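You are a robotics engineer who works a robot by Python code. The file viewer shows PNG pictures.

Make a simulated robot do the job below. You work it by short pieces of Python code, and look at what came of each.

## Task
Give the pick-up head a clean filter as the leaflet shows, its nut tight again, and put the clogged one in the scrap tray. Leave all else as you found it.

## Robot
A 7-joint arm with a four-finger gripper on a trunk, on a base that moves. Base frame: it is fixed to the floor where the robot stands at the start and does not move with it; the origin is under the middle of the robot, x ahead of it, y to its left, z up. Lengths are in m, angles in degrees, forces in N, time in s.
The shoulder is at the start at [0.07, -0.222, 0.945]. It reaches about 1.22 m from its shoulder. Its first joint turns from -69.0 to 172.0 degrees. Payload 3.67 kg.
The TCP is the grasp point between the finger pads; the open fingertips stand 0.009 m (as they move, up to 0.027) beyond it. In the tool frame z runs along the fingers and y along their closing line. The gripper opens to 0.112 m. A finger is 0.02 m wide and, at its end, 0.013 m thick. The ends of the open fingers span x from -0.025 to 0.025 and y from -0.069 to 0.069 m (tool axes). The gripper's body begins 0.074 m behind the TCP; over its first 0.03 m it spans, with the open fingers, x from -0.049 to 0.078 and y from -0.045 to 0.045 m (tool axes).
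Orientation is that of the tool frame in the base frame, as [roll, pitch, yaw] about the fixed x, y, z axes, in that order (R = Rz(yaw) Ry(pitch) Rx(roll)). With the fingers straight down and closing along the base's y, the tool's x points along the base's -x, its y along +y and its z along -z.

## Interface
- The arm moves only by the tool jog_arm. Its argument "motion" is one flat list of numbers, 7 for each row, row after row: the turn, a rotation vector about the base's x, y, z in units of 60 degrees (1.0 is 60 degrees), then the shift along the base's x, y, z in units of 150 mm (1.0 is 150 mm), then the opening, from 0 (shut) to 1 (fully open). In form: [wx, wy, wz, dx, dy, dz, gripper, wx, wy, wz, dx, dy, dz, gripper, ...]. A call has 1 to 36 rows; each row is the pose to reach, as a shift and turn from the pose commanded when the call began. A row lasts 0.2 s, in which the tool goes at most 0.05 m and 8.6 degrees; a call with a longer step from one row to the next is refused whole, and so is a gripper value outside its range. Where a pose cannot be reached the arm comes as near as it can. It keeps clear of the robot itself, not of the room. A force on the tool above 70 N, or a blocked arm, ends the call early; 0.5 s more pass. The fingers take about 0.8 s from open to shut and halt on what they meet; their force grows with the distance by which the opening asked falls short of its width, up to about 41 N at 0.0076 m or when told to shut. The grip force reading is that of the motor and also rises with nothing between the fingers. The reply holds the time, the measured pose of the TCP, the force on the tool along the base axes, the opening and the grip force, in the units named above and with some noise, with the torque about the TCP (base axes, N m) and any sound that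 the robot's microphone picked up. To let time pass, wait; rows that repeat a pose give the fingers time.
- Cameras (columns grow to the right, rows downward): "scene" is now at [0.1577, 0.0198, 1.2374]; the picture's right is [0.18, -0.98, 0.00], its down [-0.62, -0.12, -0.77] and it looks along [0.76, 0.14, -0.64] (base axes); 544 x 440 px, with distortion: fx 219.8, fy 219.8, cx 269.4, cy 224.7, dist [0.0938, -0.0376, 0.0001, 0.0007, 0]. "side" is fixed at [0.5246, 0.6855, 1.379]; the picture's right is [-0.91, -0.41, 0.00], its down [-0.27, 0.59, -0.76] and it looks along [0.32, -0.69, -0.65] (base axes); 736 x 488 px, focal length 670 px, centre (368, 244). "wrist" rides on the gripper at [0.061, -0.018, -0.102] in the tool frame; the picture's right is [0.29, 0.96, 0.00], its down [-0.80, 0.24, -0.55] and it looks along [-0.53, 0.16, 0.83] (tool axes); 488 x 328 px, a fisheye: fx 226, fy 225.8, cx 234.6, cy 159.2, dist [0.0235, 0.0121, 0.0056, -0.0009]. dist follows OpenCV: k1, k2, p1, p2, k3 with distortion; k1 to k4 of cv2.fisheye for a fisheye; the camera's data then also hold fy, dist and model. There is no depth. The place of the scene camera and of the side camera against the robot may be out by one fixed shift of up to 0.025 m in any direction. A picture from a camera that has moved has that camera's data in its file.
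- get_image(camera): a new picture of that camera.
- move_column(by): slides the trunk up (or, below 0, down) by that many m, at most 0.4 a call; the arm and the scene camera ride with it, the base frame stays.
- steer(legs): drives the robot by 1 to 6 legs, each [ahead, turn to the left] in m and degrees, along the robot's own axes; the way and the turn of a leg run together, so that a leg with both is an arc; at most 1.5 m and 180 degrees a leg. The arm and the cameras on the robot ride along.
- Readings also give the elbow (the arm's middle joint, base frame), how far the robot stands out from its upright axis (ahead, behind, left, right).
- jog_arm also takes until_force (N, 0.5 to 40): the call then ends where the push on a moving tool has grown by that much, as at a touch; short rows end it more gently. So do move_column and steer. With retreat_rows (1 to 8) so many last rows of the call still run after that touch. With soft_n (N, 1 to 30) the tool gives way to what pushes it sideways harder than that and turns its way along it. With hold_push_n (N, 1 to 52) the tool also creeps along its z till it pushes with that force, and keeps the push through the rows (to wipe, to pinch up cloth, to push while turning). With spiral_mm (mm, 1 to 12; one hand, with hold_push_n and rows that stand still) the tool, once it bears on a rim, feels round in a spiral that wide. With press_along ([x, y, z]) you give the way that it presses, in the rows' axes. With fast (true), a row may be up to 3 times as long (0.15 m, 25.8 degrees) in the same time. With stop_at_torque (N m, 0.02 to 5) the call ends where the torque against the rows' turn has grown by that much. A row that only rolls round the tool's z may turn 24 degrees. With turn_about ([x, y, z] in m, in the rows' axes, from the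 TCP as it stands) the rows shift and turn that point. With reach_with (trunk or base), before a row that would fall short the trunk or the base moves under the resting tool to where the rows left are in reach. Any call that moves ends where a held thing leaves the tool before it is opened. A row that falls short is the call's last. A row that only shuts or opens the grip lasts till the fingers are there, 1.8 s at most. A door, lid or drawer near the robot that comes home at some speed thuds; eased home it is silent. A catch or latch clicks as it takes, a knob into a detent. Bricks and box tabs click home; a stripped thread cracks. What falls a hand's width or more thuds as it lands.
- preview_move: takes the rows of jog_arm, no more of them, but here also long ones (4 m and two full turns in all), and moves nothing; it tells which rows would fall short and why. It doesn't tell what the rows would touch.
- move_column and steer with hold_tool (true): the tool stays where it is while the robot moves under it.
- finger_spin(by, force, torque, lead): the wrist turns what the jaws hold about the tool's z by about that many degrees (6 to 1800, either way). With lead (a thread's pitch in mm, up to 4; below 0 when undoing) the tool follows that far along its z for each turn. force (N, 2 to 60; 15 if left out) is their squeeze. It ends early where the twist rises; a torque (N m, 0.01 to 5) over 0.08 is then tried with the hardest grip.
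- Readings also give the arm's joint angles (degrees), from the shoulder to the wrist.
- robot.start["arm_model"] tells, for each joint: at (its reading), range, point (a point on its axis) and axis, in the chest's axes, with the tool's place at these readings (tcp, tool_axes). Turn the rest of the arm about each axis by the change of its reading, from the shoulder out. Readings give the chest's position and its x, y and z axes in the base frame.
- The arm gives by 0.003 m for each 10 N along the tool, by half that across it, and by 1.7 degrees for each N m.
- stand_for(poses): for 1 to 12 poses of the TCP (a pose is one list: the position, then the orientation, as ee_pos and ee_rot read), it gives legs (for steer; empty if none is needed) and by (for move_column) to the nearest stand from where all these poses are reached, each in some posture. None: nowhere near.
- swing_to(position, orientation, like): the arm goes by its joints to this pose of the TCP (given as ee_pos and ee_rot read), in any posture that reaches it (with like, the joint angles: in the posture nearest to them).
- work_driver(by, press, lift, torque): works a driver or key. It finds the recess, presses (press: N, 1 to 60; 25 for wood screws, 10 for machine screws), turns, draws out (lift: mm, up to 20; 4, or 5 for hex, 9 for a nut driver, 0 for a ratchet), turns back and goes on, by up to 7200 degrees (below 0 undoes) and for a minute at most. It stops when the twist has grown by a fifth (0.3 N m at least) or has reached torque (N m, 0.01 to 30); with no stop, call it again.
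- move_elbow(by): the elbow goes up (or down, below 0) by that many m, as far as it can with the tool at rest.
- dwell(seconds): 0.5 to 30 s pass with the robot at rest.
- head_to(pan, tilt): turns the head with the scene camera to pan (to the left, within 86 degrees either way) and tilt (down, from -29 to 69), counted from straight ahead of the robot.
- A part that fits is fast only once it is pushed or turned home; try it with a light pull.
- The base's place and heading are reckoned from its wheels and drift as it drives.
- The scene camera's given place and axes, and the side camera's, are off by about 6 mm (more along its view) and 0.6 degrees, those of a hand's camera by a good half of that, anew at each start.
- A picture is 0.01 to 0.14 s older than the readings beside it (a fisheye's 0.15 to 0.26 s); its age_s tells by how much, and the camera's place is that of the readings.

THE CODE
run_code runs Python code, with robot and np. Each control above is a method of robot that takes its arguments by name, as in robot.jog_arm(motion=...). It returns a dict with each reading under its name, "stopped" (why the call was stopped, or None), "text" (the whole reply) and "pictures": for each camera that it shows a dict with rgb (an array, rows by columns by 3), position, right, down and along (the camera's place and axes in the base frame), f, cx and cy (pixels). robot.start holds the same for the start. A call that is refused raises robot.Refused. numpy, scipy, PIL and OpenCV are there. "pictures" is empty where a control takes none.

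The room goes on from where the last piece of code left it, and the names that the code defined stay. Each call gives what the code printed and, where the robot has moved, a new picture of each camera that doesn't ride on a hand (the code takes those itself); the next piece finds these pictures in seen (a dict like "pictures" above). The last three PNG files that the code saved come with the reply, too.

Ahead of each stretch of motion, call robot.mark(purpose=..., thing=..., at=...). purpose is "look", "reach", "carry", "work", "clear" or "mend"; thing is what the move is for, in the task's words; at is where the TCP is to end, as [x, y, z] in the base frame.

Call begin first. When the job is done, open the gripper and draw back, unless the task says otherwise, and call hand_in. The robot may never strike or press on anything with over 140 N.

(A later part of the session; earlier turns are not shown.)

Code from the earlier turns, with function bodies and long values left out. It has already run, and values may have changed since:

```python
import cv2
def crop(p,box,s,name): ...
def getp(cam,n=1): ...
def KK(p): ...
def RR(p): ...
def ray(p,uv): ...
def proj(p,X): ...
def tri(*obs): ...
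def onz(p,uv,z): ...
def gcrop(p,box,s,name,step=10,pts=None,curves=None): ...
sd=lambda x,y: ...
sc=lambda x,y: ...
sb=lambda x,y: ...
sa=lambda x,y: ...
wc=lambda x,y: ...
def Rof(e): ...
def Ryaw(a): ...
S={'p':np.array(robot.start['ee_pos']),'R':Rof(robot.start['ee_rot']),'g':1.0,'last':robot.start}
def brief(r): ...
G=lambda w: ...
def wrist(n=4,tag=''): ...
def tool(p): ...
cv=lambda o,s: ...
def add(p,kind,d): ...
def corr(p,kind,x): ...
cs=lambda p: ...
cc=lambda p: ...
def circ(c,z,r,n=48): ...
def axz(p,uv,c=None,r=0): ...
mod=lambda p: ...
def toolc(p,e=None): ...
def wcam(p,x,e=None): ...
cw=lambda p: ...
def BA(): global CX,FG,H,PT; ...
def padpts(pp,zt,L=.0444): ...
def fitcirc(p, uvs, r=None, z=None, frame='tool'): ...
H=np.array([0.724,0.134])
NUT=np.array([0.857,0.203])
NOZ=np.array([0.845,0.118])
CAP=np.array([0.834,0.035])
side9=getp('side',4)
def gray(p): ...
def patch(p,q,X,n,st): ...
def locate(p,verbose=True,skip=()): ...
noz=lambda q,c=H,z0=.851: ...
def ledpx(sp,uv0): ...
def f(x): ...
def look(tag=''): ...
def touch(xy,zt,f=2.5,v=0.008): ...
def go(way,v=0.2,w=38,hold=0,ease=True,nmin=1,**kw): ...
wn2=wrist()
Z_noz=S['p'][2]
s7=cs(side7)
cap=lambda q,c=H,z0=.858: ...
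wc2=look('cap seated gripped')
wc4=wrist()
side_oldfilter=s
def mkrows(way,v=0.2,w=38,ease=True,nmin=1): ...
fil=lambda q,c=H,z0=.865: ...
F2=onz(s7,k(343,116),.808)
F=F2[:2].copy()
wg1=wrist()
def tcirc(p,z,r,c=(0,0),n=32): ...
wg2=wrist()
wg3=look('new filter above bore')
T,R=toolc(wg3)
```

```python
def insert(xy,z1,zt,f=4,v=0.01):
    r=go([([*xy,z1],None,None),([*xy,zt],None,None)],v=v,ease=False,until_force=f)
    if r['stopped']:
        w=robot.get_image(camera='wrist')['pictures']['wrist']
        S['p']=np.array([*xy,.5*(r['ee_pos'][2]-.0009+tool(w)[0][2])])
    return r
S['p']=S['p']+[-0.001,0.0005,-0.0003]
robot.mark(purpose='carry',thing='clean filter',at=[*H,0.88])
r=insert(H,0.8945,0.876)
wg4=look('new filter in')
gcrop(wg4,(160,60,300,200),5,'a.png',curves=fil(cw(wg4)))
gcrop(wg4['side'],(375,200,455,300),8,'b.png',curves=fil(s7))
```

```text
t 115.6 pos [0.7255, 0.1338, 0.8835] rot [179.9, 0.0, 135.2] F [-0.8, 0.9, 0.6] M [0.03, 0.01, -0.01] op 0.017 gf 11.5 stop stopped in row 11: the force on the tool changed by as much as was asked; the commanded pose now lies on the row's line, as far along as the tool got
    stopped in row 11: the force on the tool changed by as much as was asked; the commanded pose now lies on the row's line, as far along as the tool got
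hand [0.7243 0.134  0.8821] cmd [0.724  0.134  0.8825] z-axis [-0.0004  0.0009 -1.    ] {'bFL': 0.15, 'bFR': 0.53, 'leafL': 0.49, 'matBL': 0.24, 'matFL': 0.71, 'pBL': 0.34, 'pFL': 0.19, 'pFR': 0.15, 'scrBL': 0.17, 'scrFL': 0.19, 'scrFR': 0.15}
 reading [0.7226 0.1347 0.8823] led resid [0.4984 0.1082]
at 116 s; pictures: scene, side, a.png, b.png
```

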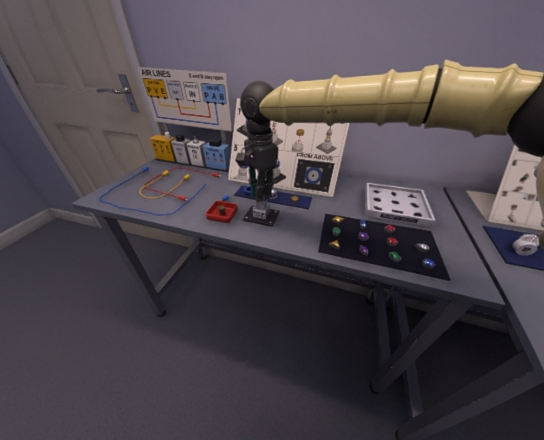

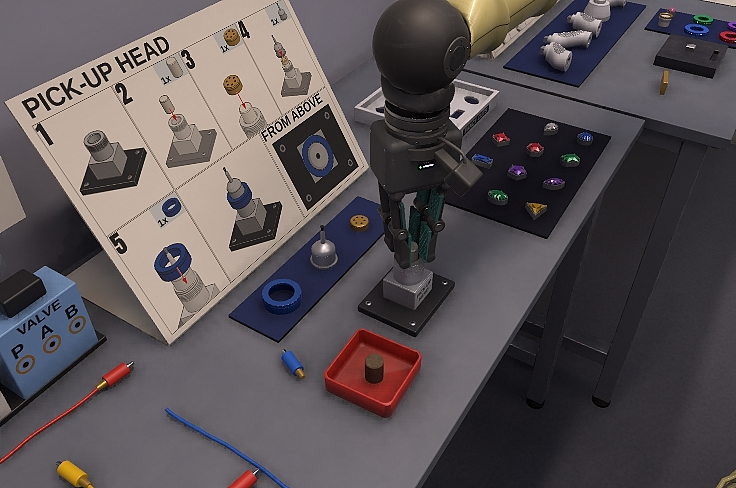

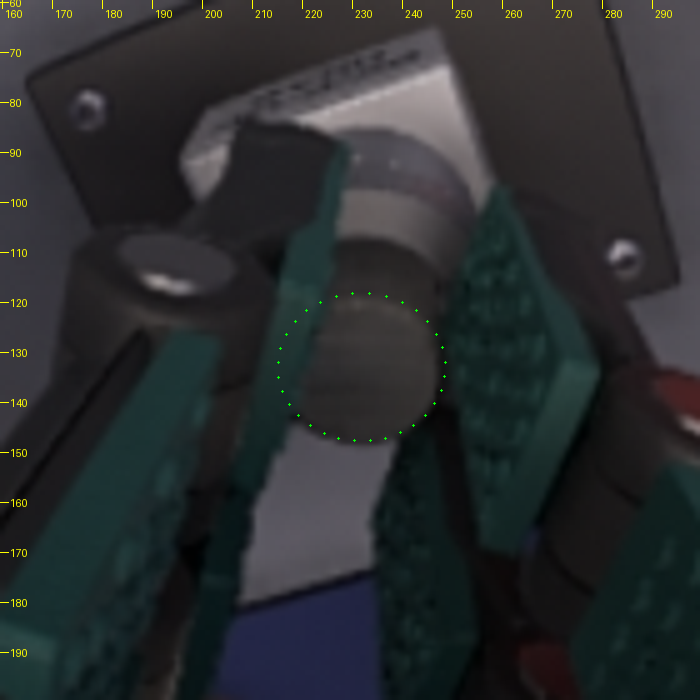

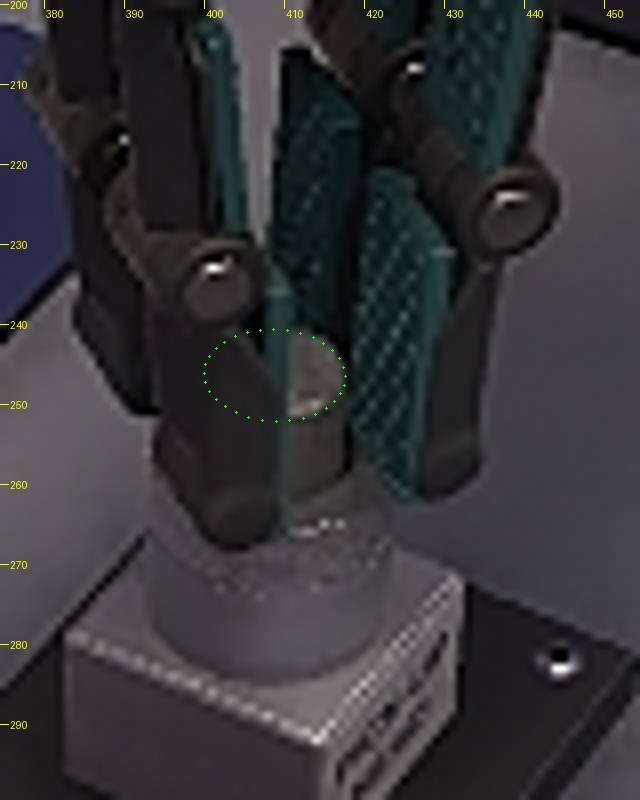

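```python
robot.mark(purpose='clear',thing='clean filter',at=[*H,0.905])
r=go([(None,None,G(0.031))])
robot.mark(purpose='reach',thing='brass cap',at=[*CAP,0.814])
r=go([([*H,0.905],None,None,.08),([0.735,0.123,0.914],None,G(.036)),([0.77,0.088,0.912],None,None),([0.82,0.044,0.88],None,None),([*CAP,0.85],None,None,.1),([*CAP,0.829],None,None,.04)],v=0.15,hold=2)
wc5=wrist(); s=getp('side',4); print(tool(wc5)[0]); side_newfilter=s
gcrop(wc5,(160,60,300,200),5,'a.png',curves=[tcirc(wc5,.0158+.016,.012)])
im=np.hstack([side_oldfilter['rgb'][230:295,380:440],s['rgb'][230:295,380:440]]); crop(im,(0,0,120,65),9,'b.png')
def holes(p,c,rad=17):
    g=cv2.GaussianBlur(p['rgb'][...,0].astype(np.float32),(0,0),1.0); bg=cv2.medianBlur(p['rgb'][...,0].copy(),11).astype(np.float32); d=1-g/(bg+1)
    yy,xx=np.mgrid[:g.shape[0],:g.shape[1]]; m=d*(np.hypot(xx-c[0],yy-c[1])<rad); out=[]
    for i in range(6):
        v,u=np.unravel_index(m.argmax(),m.shape); nb=np.hypot(xx-u,yy-v)<3.2; w=np.clip(d-.25,0,None)*nb; out.append([(xx*w).sum()/w.sum(),(yy*w).sum()/w.sum()]); m[np.hypot(xx-u,yy-v)<6]=0
    return np.array(out)
h2=holes(wc2,(231,134),14); print(h2, fitcirc(wc2,h2,z=.0158)); h4=holes(wc4,(231,134),14); print(fitcirc(wc4,h4,z=.0158))
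h5=holes(wc5,(232,123),15); print(h5, fitcirc(wc5,h5,z=.0158+.016))
```

```text
t 116.3 pos [0.724, 0.133, 0.8831] rot [179.9, 0.0, 135.2] F [0.7, 0.4, 0.2] M [0.0, -0.03, -0.01] op 0.0305 gf 0.0 stop None
    mean force: [-0.08, 0.34, 0.29]
t 119.2 pos [0.8347, 0.034, 0.8295] rot [179.9, -0.1, 135.2] F [0.3, 0.2, -0.2] M [0.02, -0.03, 0.02] op 0.0357 gf 0.1 stop None
    mean force: [-0.16, 0.08, -0.3]
[0.8335 0.0348 0.8296]
[[220.5925 138.0868]
 [242.9091 131.2759]
 [240.3229 141.526 ]
 [229.3552 144.6064]
 [233.8826 124.1274]
 [222.6219 127.6389]] (array([ 0.    , -0.0003,  0.007 ]), 1e-05)
(array([-0.    , -0.0003,  0.007 ]), 3e-05)
[[235.1229 112.3161]
 [222.5189 125.0586]
 [240.8732 128.3929]
 [224.7414 115.4889]
 [230.7859 131.3631]
 [243.2203 118.7726]] (array([0.001, 0.   , 0.007]), 9e-05)
at 119 s; pictures: scene, side, a.png, b.png
```

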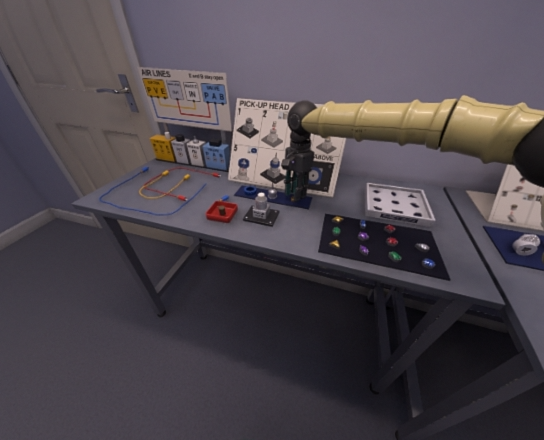

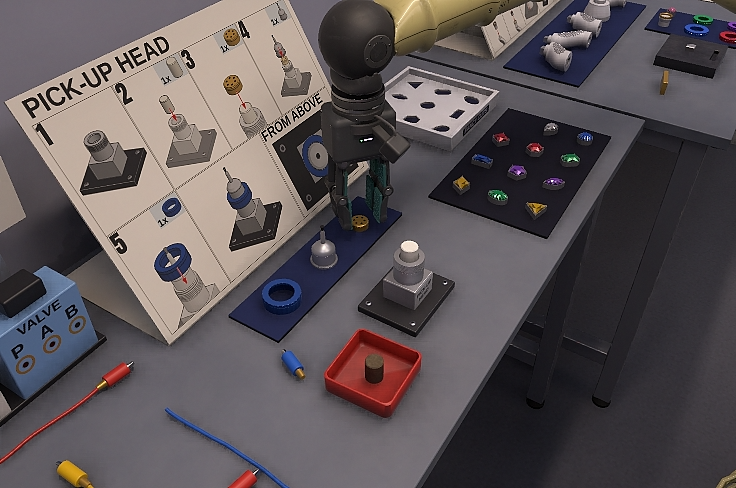

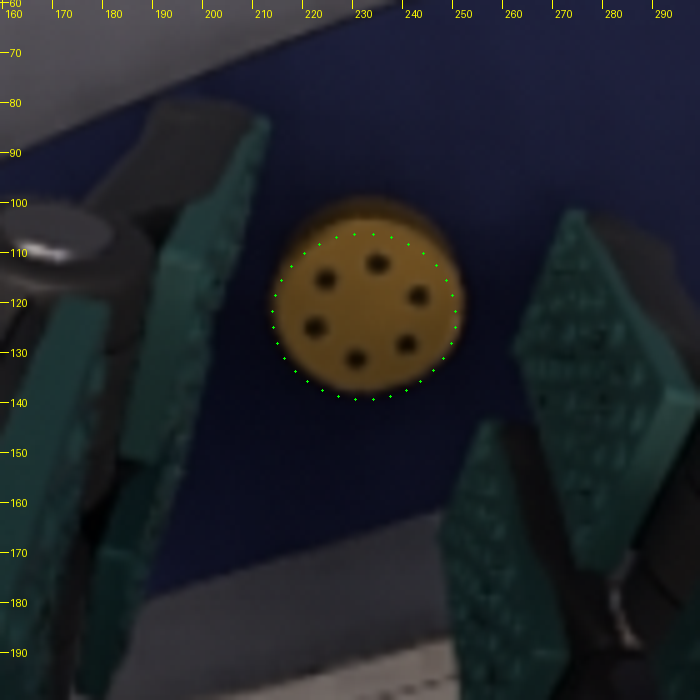

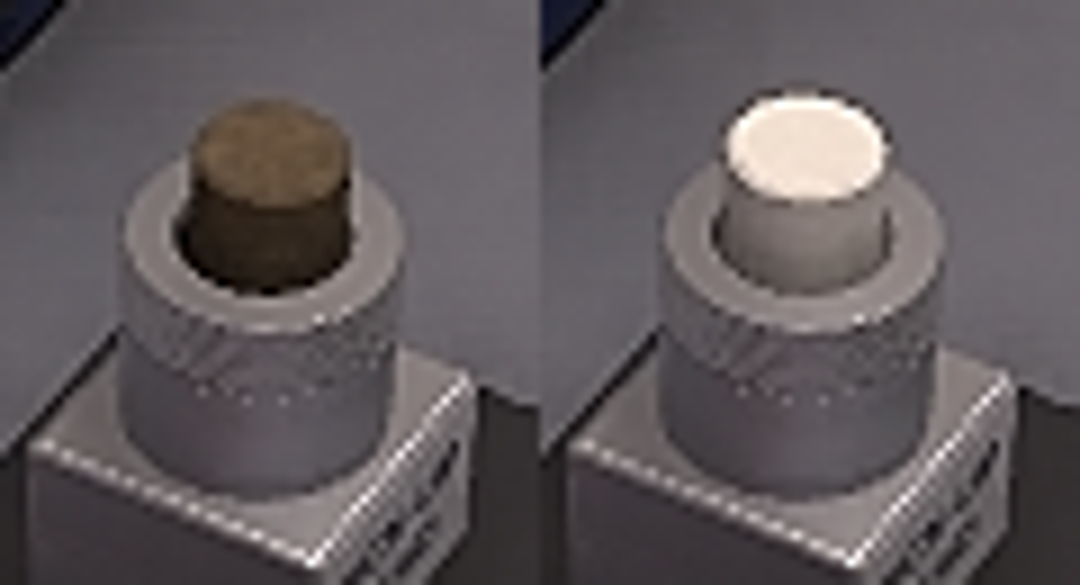

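```python
C2=CAP+[-0.0005,0.0008]
r=go([([*C2,0.8137],None,G(.032))],v=0.03)
r=go([(None,None,G(.018))],hold=2)
wc6=wrist(); h6=holes(wc6,(231,134),14); print(fitcirc(wc6,h6,z=.0163),fitcirc(wc6,h6,r=.007),fitcirc(wc2,h2,r=.007))
gcrop(wc6,(160,60,300,200),5,'a.png',curves=[tcirc(wc6,.0163,.012)])
```

```text
t 120.4 pos [0.834, 0.036, 0.8129] rot [179.9, -0.1, 135.2] F [0.8, -0.6, -0.5] M [0.01, 0.0, -0.02] op 0.0325 gf 0.0 stop None
t 121.8 pos [0.8337, 0.0359, 0.8126] rot [179.9, -0.1, 135.2] F [0.0, 0.2, -0.2] M [-0.02, 0.0, -0.01] op 0.0224 gf 20.1 stop None
    mean force: [0.04, 0.0, 0.04]
(array([-0.0006, -0.0002,  0.0071]), 2e-05) (array([ 0.0001, -0.0004,  0.0149]), 2e-05) (array([ 0.    , -0.0004,  0.0158]), 1e-05)
at 122 s; pictures: scene, side, a.png
```

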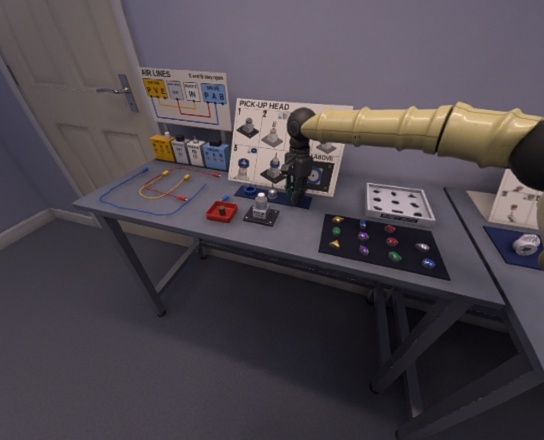

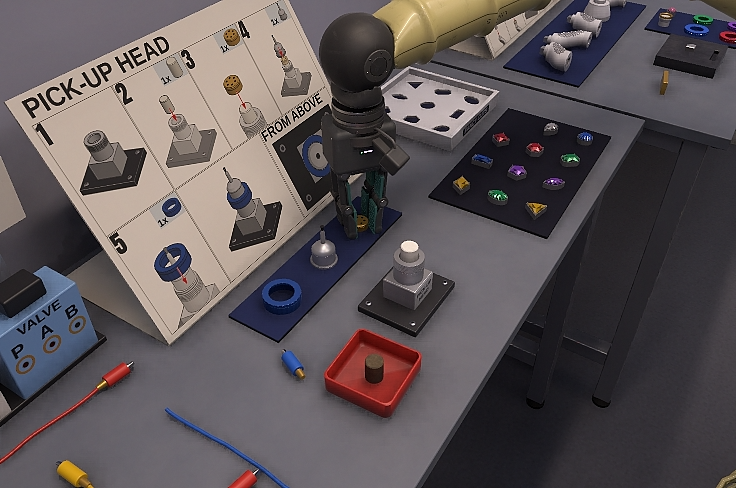

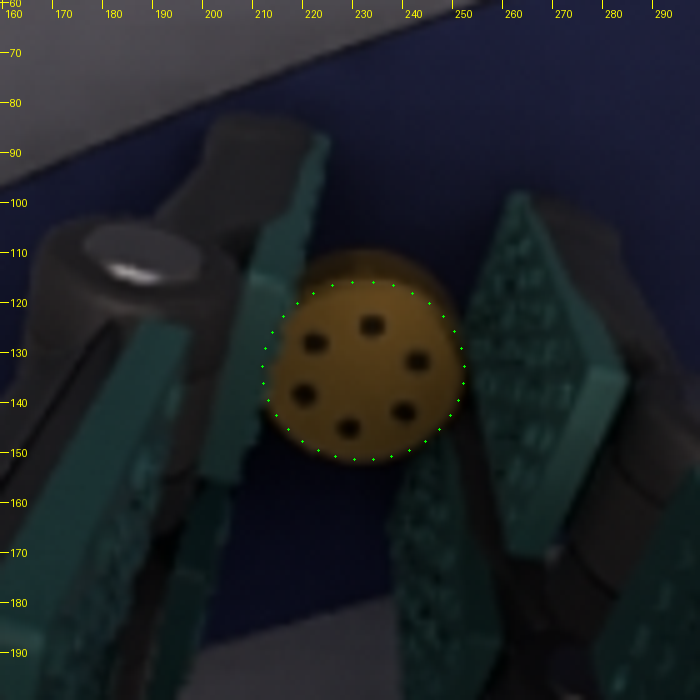

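```python
HF=np.array([0.7243,0.134])
robot.mark(purpose='carry',thing='brass cap',at=[*HF,0.885])
r=go([([*C2,0.845],None,None,.1),([0.818,0.047,0.885],None,None),([0.77,0.092,0.916],None,None),([0.731,0.128,0.915],None,None,.12),([*HF,0.908],None,None,.05),([*HF,0.897],None,None,.025)],v=0.15,hold=2)
wc7=look('cap above filter'); print(fitcirc(wc7,holes(wc7,(231,134),14),r=.007))
gcrop(wc7,(160,60,300,200),6,'a.png',curves=[proj(cw(wc7),circ(H,.851,.0175))])
gcrop(wc7['side'],(375,200,455,300),8,'b.png')
```

```text
t 124.9 pos [0.7248, 0.1342, 0.8955] rot [179.8, -0.1, 135.2] F [0.1, 0.3, 0.0] M [0.0, 0.03, 0.01] op 0.0224 gf 19.6 stop None
    mean force: [-0.33, 0.34, -0.49]
hand [0.7244 0.1342 0.8962] cmd [0.7243 0.134  0.897 ] z-axis [-0.0031  0.0044 -1.    ] {'bFL': 0.38, 'leafL': 0.38, 'matBL': 0.34, 'matBR': 0.08, 'matFL': 0.65, 'pBL': 0.42, 'pFL': 0.15, 'pFR': 0.14, 'scrFL': 0.22, 'scrFR': 0.22}
 reading [0.7231 0.1341 0.8949] led resid [0.3798 0.3964]
(array([ 0.0002, -0.0004,  0.0146]), 6e-05)
at 125 s; pictures: scene, side, a.png, b.png
```

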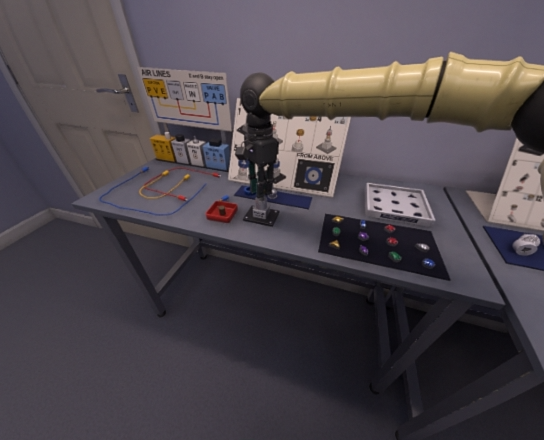

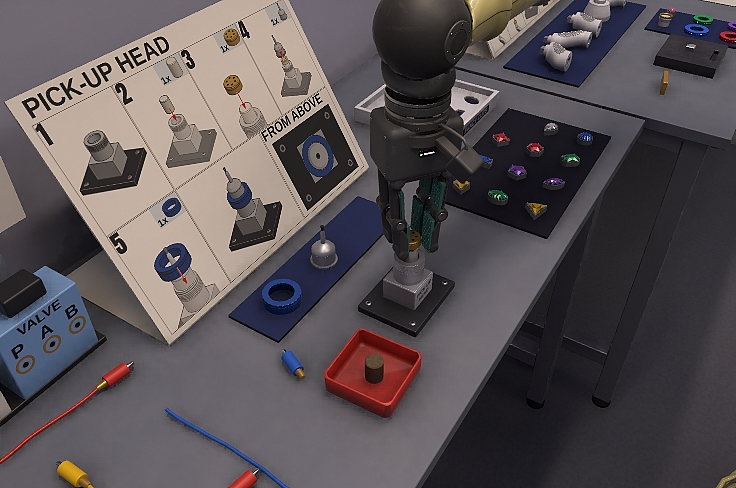

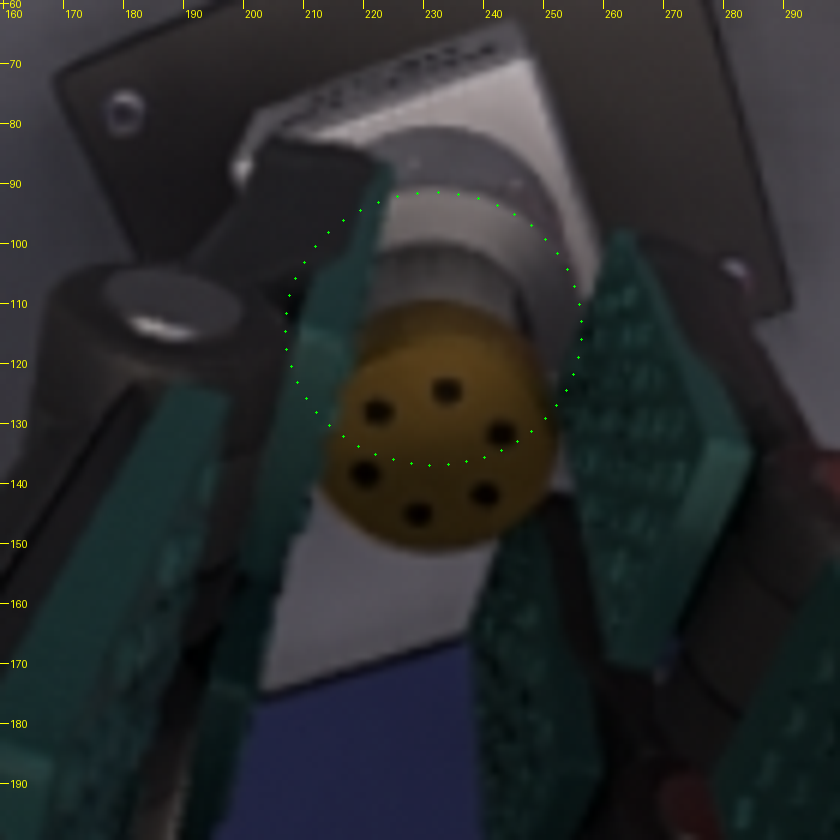

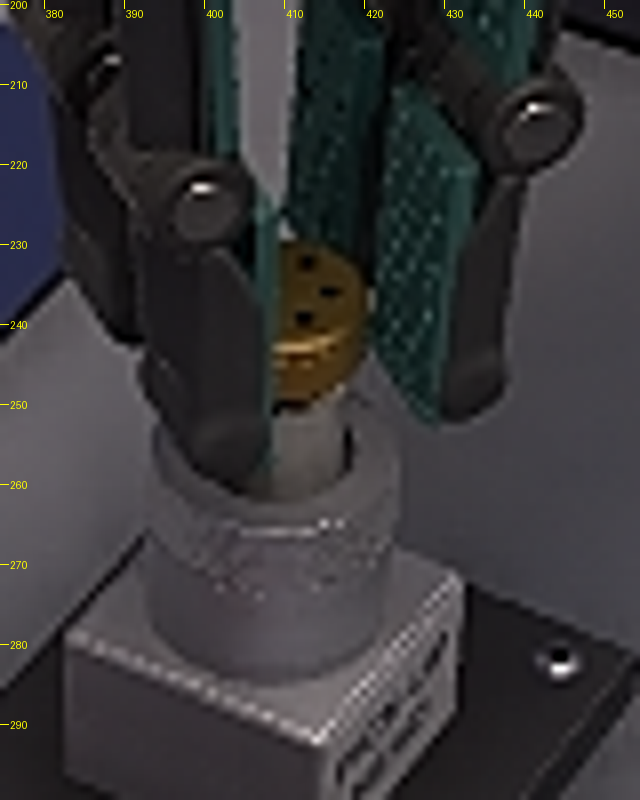

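```python
S['p']=S['p']+[0,0.0002,-0.0008]
r=insert(HF,0.894,0.881)
wc8=look('cap on'); c=fitcirc(wc8,holes(wc8,(231,134),14),r=.007,frame='base'); print(c, fitcirc(wc2,h2,r=.007,frame='base'))
gcrop(wc8,(160,60,300,200),5,'a.png')
im=np.hstack([wc2['side']['rgb'][220:295,380:440],wc8['side']['rgb'][220:295,380:440]]); crop(im,(0,0,120,75),9,'b.png')
```

```text
t 127.2 pos [0.7256, 0.1331, 0.8858] rot [179.8, -0.2, 135.2] F [-0.3, 0.7, 1.1] M [0.0, 0.02, 0.0] op 0.0224 gf 19.6 stop stopped in row 8: the force on the tool changed by as much as was asked; the commanded pose now lies on the row's line, as far along as the tool got
    stopped in row 8: the force on the tool changed by as much as was asked; the commanded pose now lies on the row's line, as far along as the tool got
hand [0.725  0.1338 0.8853] cmd [0.7243 0.134  0.8851] z-axis [-0.0035  0.0023 -1.    ] {'bFL': 0.32, 'leafL': 0.32, 'matBL': 0.27, 'matBR': 0.45, 'matFL': 0.74, 'pBL': 0.38, 'pFL': 0.17, 'pFR': 0.27, 'scrFL': 0.3, 'scrFR': 0.06}
 reading [0.7243 0.133  0.8853] led resid [0.6799 0.1665]
(array([0.7247, 0.1336, 0.8702]), 7e-05) (array([0.7229, 0.1339, 0.87  ]), 1e-05)
at 127 s; pictures: scene, side, a.png, b.png
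```

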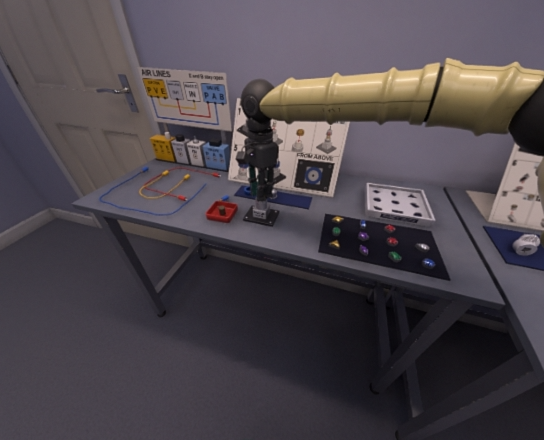

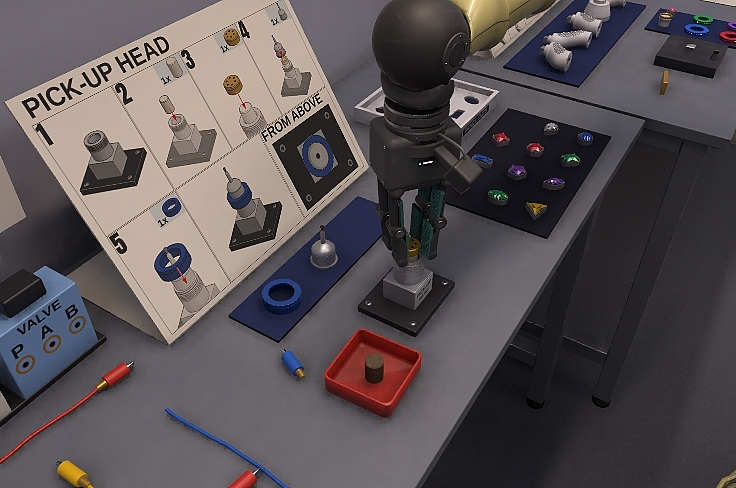

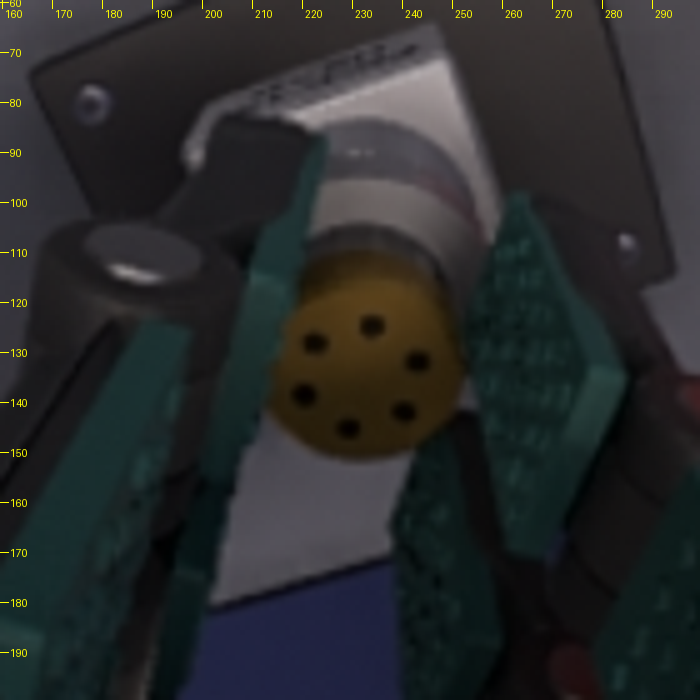

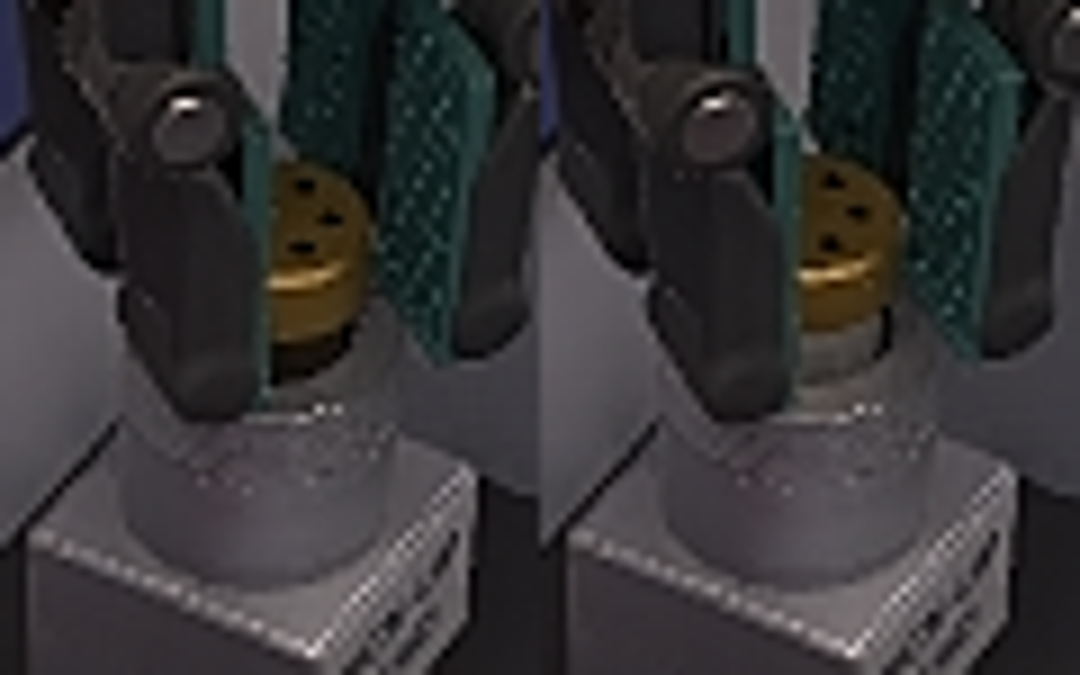

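```python
robot.mark(purpose='clear',thing='brass cap',at=[*HF,0.908])
r=go([(None,None,G(0.035))])
robot.mark(purpose='reach',thing='nozzle',at=[*NOZ,0.817])
r=go([([*HF,0.908],None,None,.08),([0.74,0.132,0.918],None,G(.046)),([0.80,0.124,0.918],None,None),([0.838,0.119,0.898],None,None),([*NOZ,0.877],None,None,.08)],v=0.15,hold=2)
wn3=wrist(); s=getp('side',4); print(tool(wn3)[0]); side_cap2=s
gcrop(wn3,(160,50,300,190),5,'a.png',curves=[tcirc(wn3,.877-Z_noz+z,r) for z,r in [(.0294,.0175),(-.0246,.0025)]])
gcrop(s,(290,215,445,300),7,'b.png',curves=cap(s7,z0=.858))
```

```text
t 128.1 pos [0.7268, 0.1328, 0.8852] rot [-179.9, 0.3, 135.1] F [0.1, -0.1, 0.3] M [0.0, 0.02, 0.0] op 0.0348 gf 0.0 stop None
    mean force: [-0.35, 0.45, -0.22]
t 130.2 pos [0.8468, 0.1179, 0.8772] rot [-179.9, 0.2, 135.1] F [0.2, -0.4, 0.0] M [0.01, 0.0, 0.02] op 0.0458 gf 0.1 stop None
    mean force: [-0.19, -0.08, 0.33]
[0.8448 0.1185 0.8767]
at 130 s; pictures: scene, side, a.png, b.png
```

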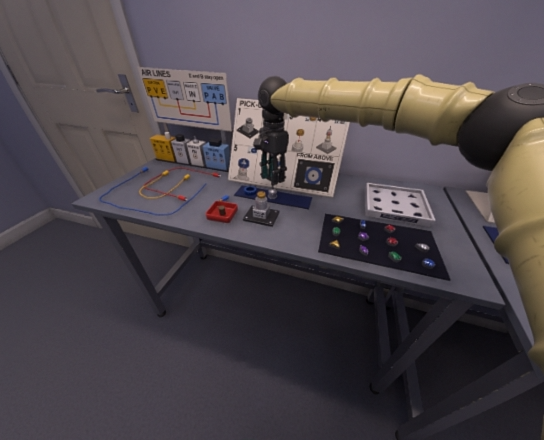

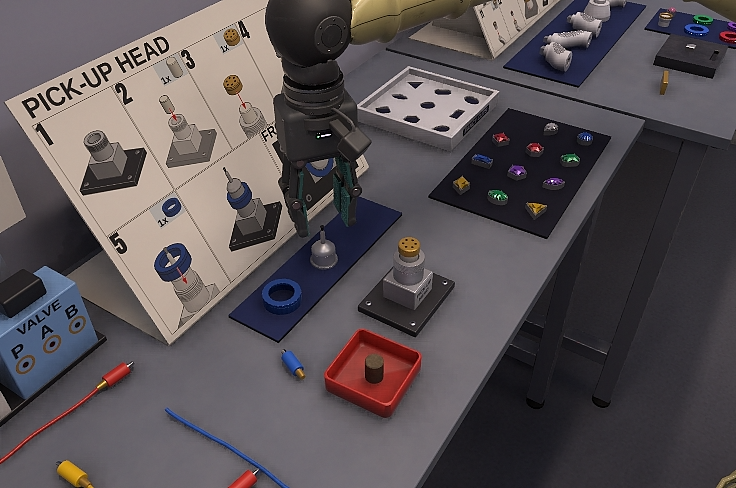

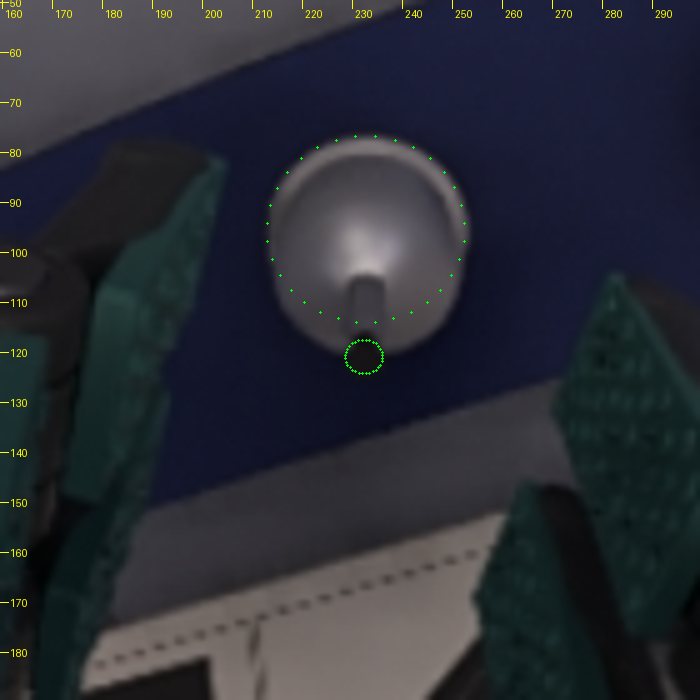

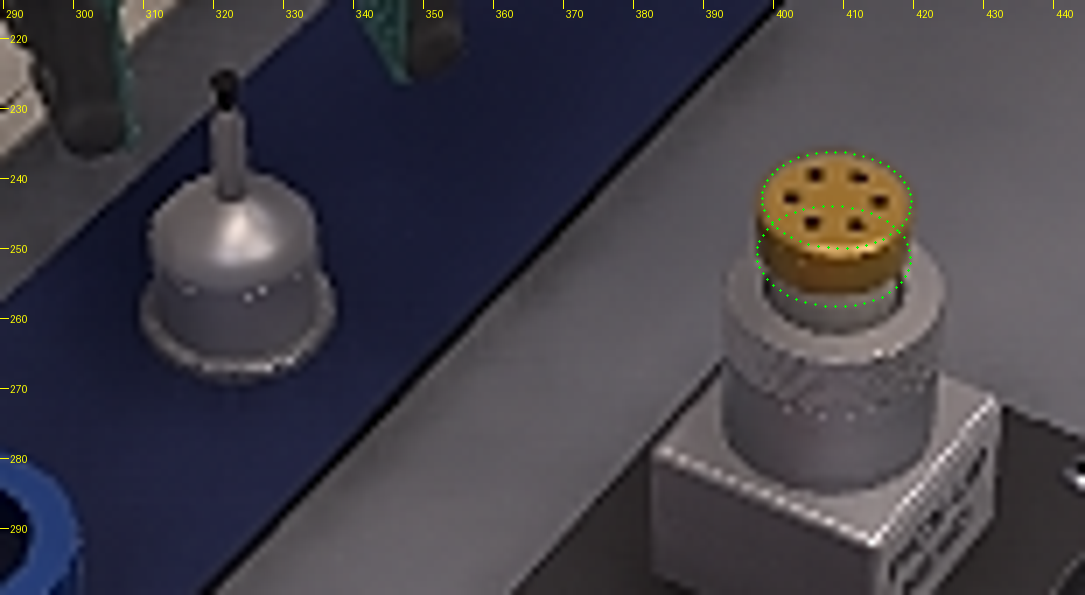

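```python
r=go([([*NOZ,0.832],None,G(.042),.08),([*NOZ,0.8175],None,G(.039),.035)])
r=go([(None,None,G(0.0235))],hold=2)
wn4=wrist()
im=np.hstack([wn2['rgb'][75:200,185:285],wn4['rgb'][75:200,185:285]]); crop(im,(0,0,200,125),5.5,'a.png')
```

```text
t 131.7 pos [0.8471, 0.1192, 0.8182] rot [-179.8, 0.1, 134.7] F [0.2, 0.9, 0.4] M [0.03, -0.01, -0.01] op 0.0397 gf 0.0 stop None
t 133.1 pos [0.8464, 0.1178, 0.8175] rot [-179.8, 0.0, 134.7] F [-0.4, 0.5, 0.1] M [-0.03, 0.03, -0.04] op 0.0275 gf 19.7 stop None
    mean force: [-0.24, 0.06, 0.4]
at 133 s; pictures: scene, side, a.png
```

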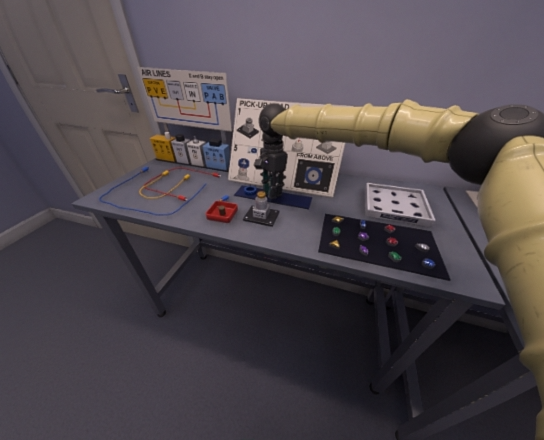

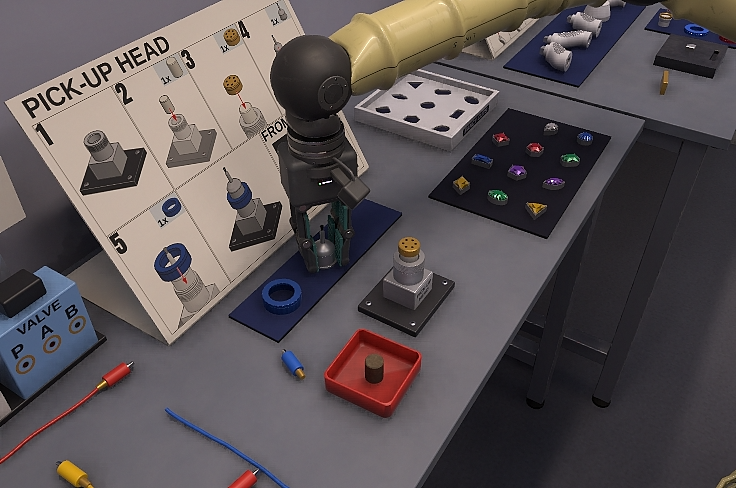

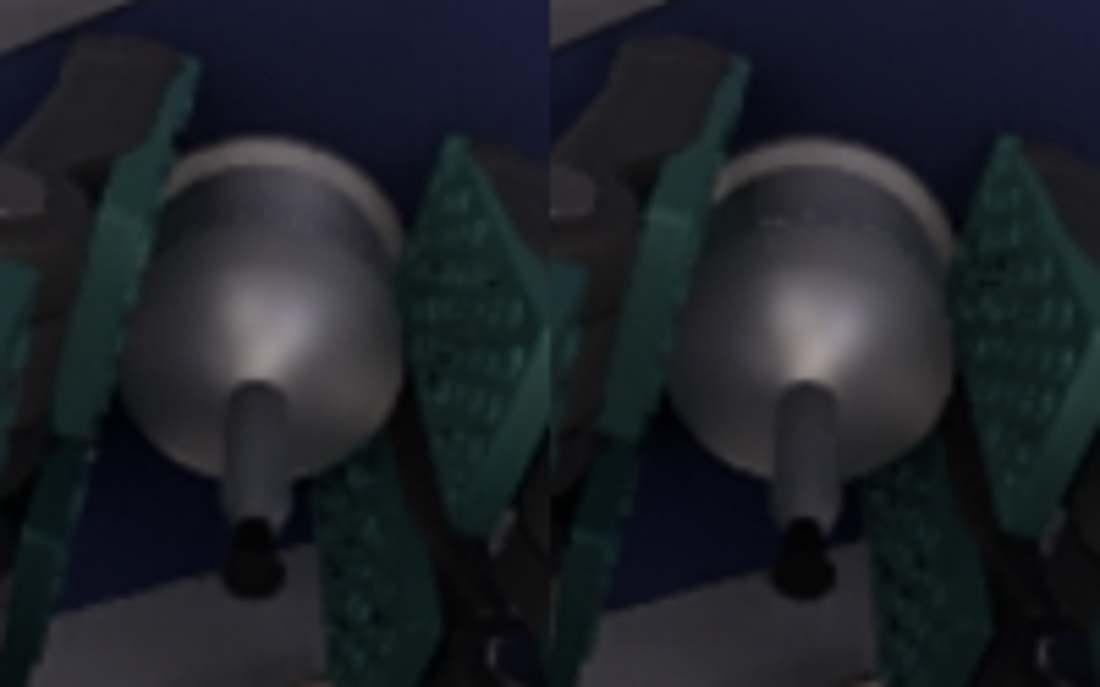

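```python
HN=np.array([0.7244,0.1341])
robot.mark(purpose='carry',thing='nozzle',at=[*HN,0.882])
r=go([([*NOZ,0.85],None,None,.1),([0.828,0.120,0.895],None,None),([0.78,0.127,0.926],None,None),([0.733,0.133,0.926],None,None,.12),([*HN,0.919],None,None,.05),([*HN,0.907],None,None,.025)],v=0.15,hold=2)
wn5=look('nozzle above cap')
gcrop(wn5,(160,60,300,200),5,'a.png',curves=[proj(cw(wn5),circ(H,.851,.0175))])
gcrop(wn5['side'],(375,190,455,300),7,'b.png')
```

```text
t 136.0 pos [0.7257, 0.1321, 0.9074] rot [-179.8, 0.0, 134.7] F [0.4, 0.6, 0.5] M [-0.02, 0.04, -0.01] op 0.0275 gf 19.4 stop None
    mean force: [-0.5, -0.16, -0.11]
hand [0.725  0.1334 0.9065] cmd [0.7244 0.1341 0.907 ] z-axis [-0.0038 -0.0028 -1.    ] {'bFL': 0.42, 'leafL': 0.25, 'matBL': 0.2, 'matBR': 0.11, 'matFL': 0.54, 'pBL': 0.61, 'pFL': 0.3, 'pFR': 0.15, 'scrBL': 0.16, 'scrFL': 0.28, 'scrFR': 0.23}
 reading [0.7241 0.1336 0.9062] led resid [0.0582 0.3758]
at 136 s; pictures: scene, side, a.png, b.png
```

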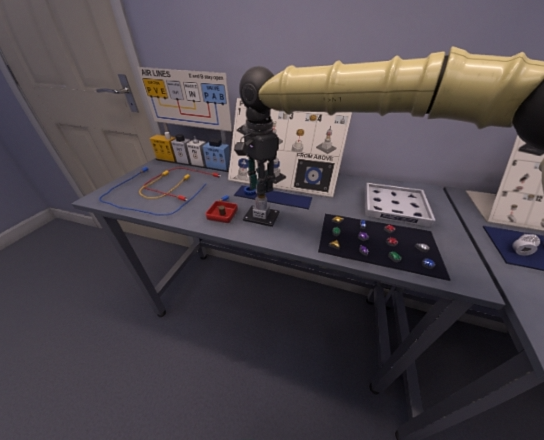

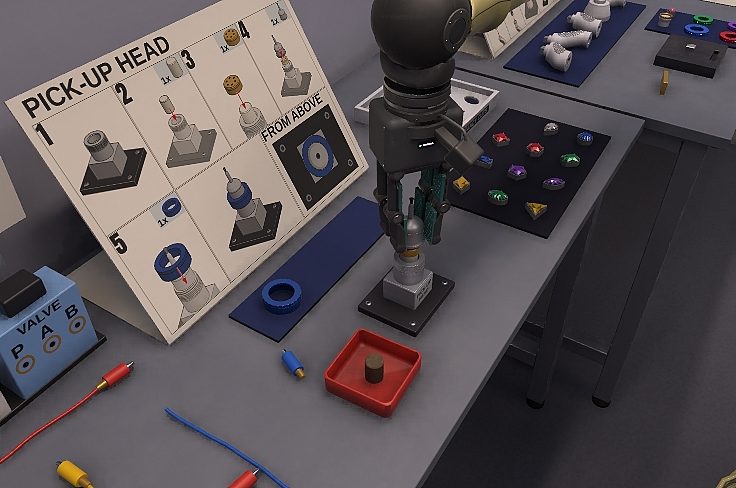

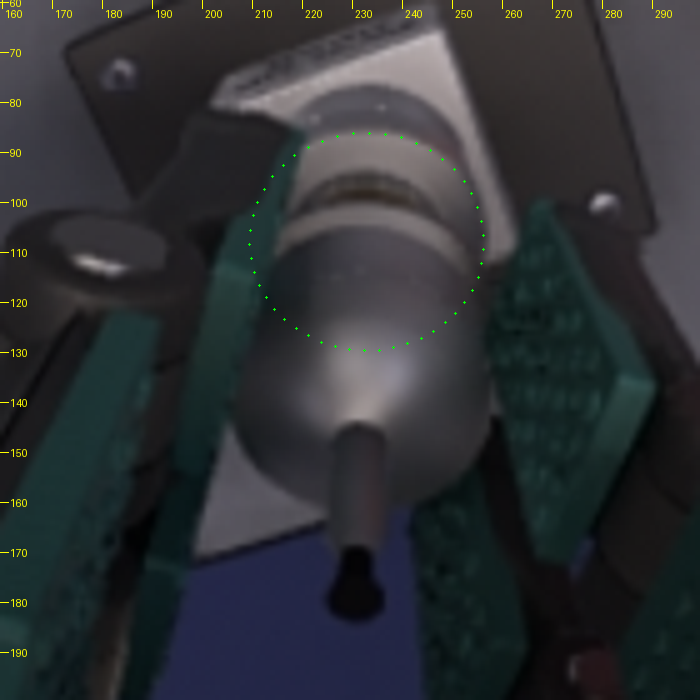

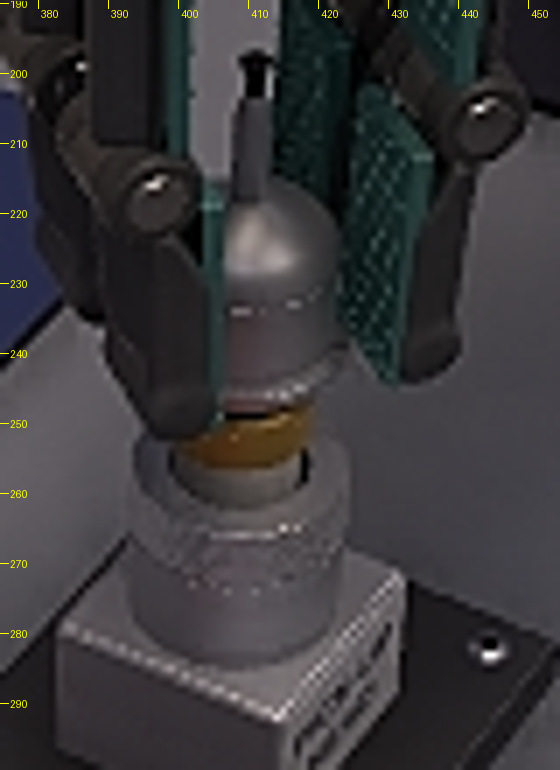

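```python
S['p']=S['p']+[0.001,-0.0009,-0.0005]
r=insert(HN,0.904,0.878,v=0.012)
wn6=look('nozzle on')
gcrop(wn6,(160,60,300,200),5,'a.png',curves=noz(cw(wn6)))
gcrop(wn6['side'],(375,200,455,300),8,'b.png',curves=noz(s7)[-1:])
```

```text
t 139.3 pos [0.7256, 0.1339, 0.881] rot [-179.8, 0.1, 134.7] F [0.5, 1.5, 1.2] M [-0.03, 0.0, 0.0] op 0.0275 gf 19.7 stop stopped in row 13: the force on the tool changed by as much as was asked; the commanded pose now lies on the row's line, as far along as the tool got
    stopped in row 13: the force on the tool changed by as much as was asked; the commanded pose now lies on the row's line, as far along as the tool got
hand [0.7246 0.1342 0.8816] cmd [0.7244 0.1341 0.8812] z-axis [-0.0046 -0.0012 -1.    ] {'bFL': 0.32, 'leafL': 0.54, 'matBL': 0.21, 'matBR': 0.13, 'matFL': 0.78, 'pBL': 0.74, 'pFL': 0.18, 'pFR': 0.17, 'scrFL': 0.22, 'scrFR': 0.02}
 reading [0.7241 0.1345 0.8823] led resid [0.3485 0.4202]
at 139 s; pictures: scene, side, a.png, b.png
```

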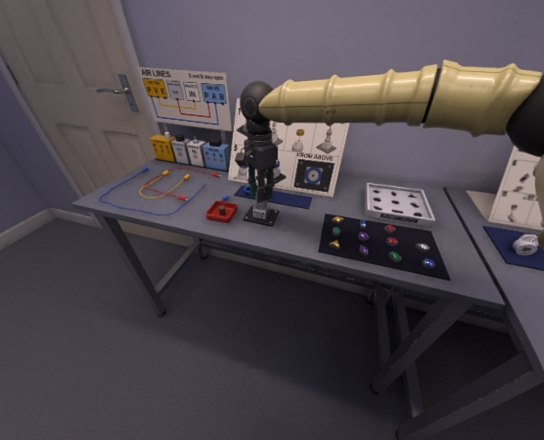

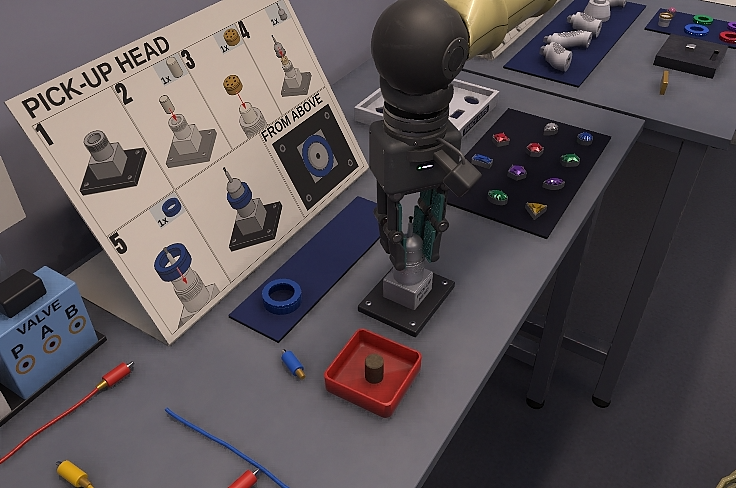

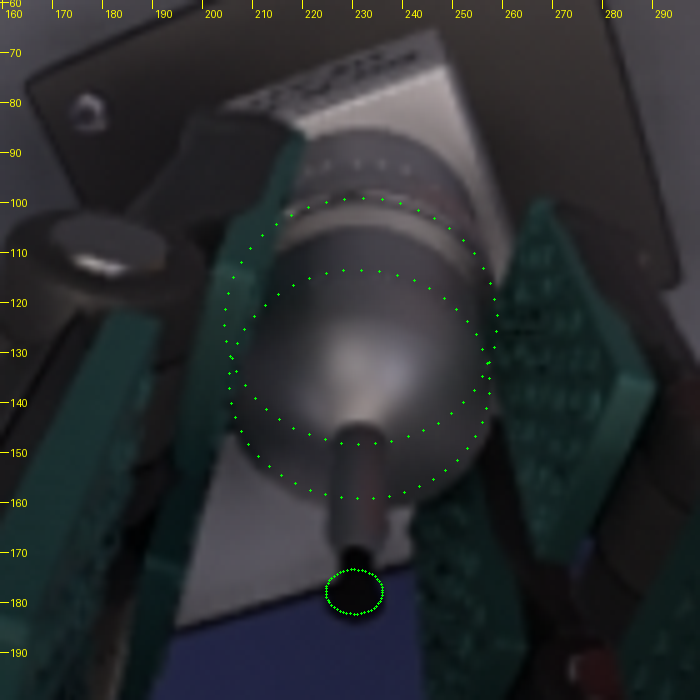

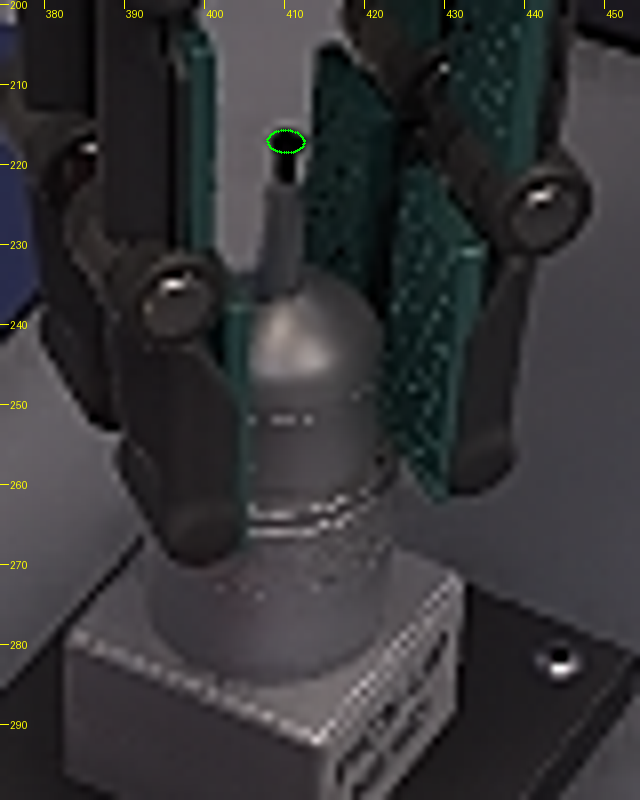

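```python
robot.mark(purpose='clear',thing='nozzle',at=[*HN,0.945])
r=go([(None,None,G(0.044))])
robot.mark(purpose='reach',thing='nut',at=[*NUT,0.814])
RN=Ryaw(-8)
r=go([([*HN,0.944],None,None,.12),([0.745,0.145,0.954],Ryaw(-40),G(.055)),([0.80,0.173,0.945],Ryaw(-26),G(.062)),([0.845,0.197,0.90],Ryaw(-12),None),([*NUT,0.86],RN,None,.12),([*NUT,0.833],None,None,.05)],v=0.15,hold=2)
wu0=wrist(); s=getp('side',4); print(tool(wu0)[0]); side_noz2=s
gcrop(wu0,(160,60,300,200),6,'a.png',curves=[tcirc(wu0,.0102+.020,r,n=48) for r in (.023,.0155)])
im=np.hstack([side9['rgb'][208:295,380:440],s['rgb'][208:295,380:440]]); crop(im,(0,0,120,87),8,'b.png')
```

```text
t 140.2 pos [0.724, 0.1353, 0.8813] rot [-179.8, 0.0, 134.7] F [-0.6, 0.7, 0.5] M [-0.01, 0.02, -0.03] op 0.0441 gf 0.1 stop None
    mean force: [0.08, -0.03, -0.07]
t 143.7 pos [0.8572, 0.2038, 0.8346] rot [-179.9, -0.1, 171.8] F [0.5, 1.0, 0.6] M [-0.01, 0.0, 0.03] op 0.0606 gf 0.0 stop None
    mean force: [-0.37, 0.11, 0.09]
[0.8561 0.2028 0.8337]
at 144 s; pictures: scene, side, a.png, b.png
```

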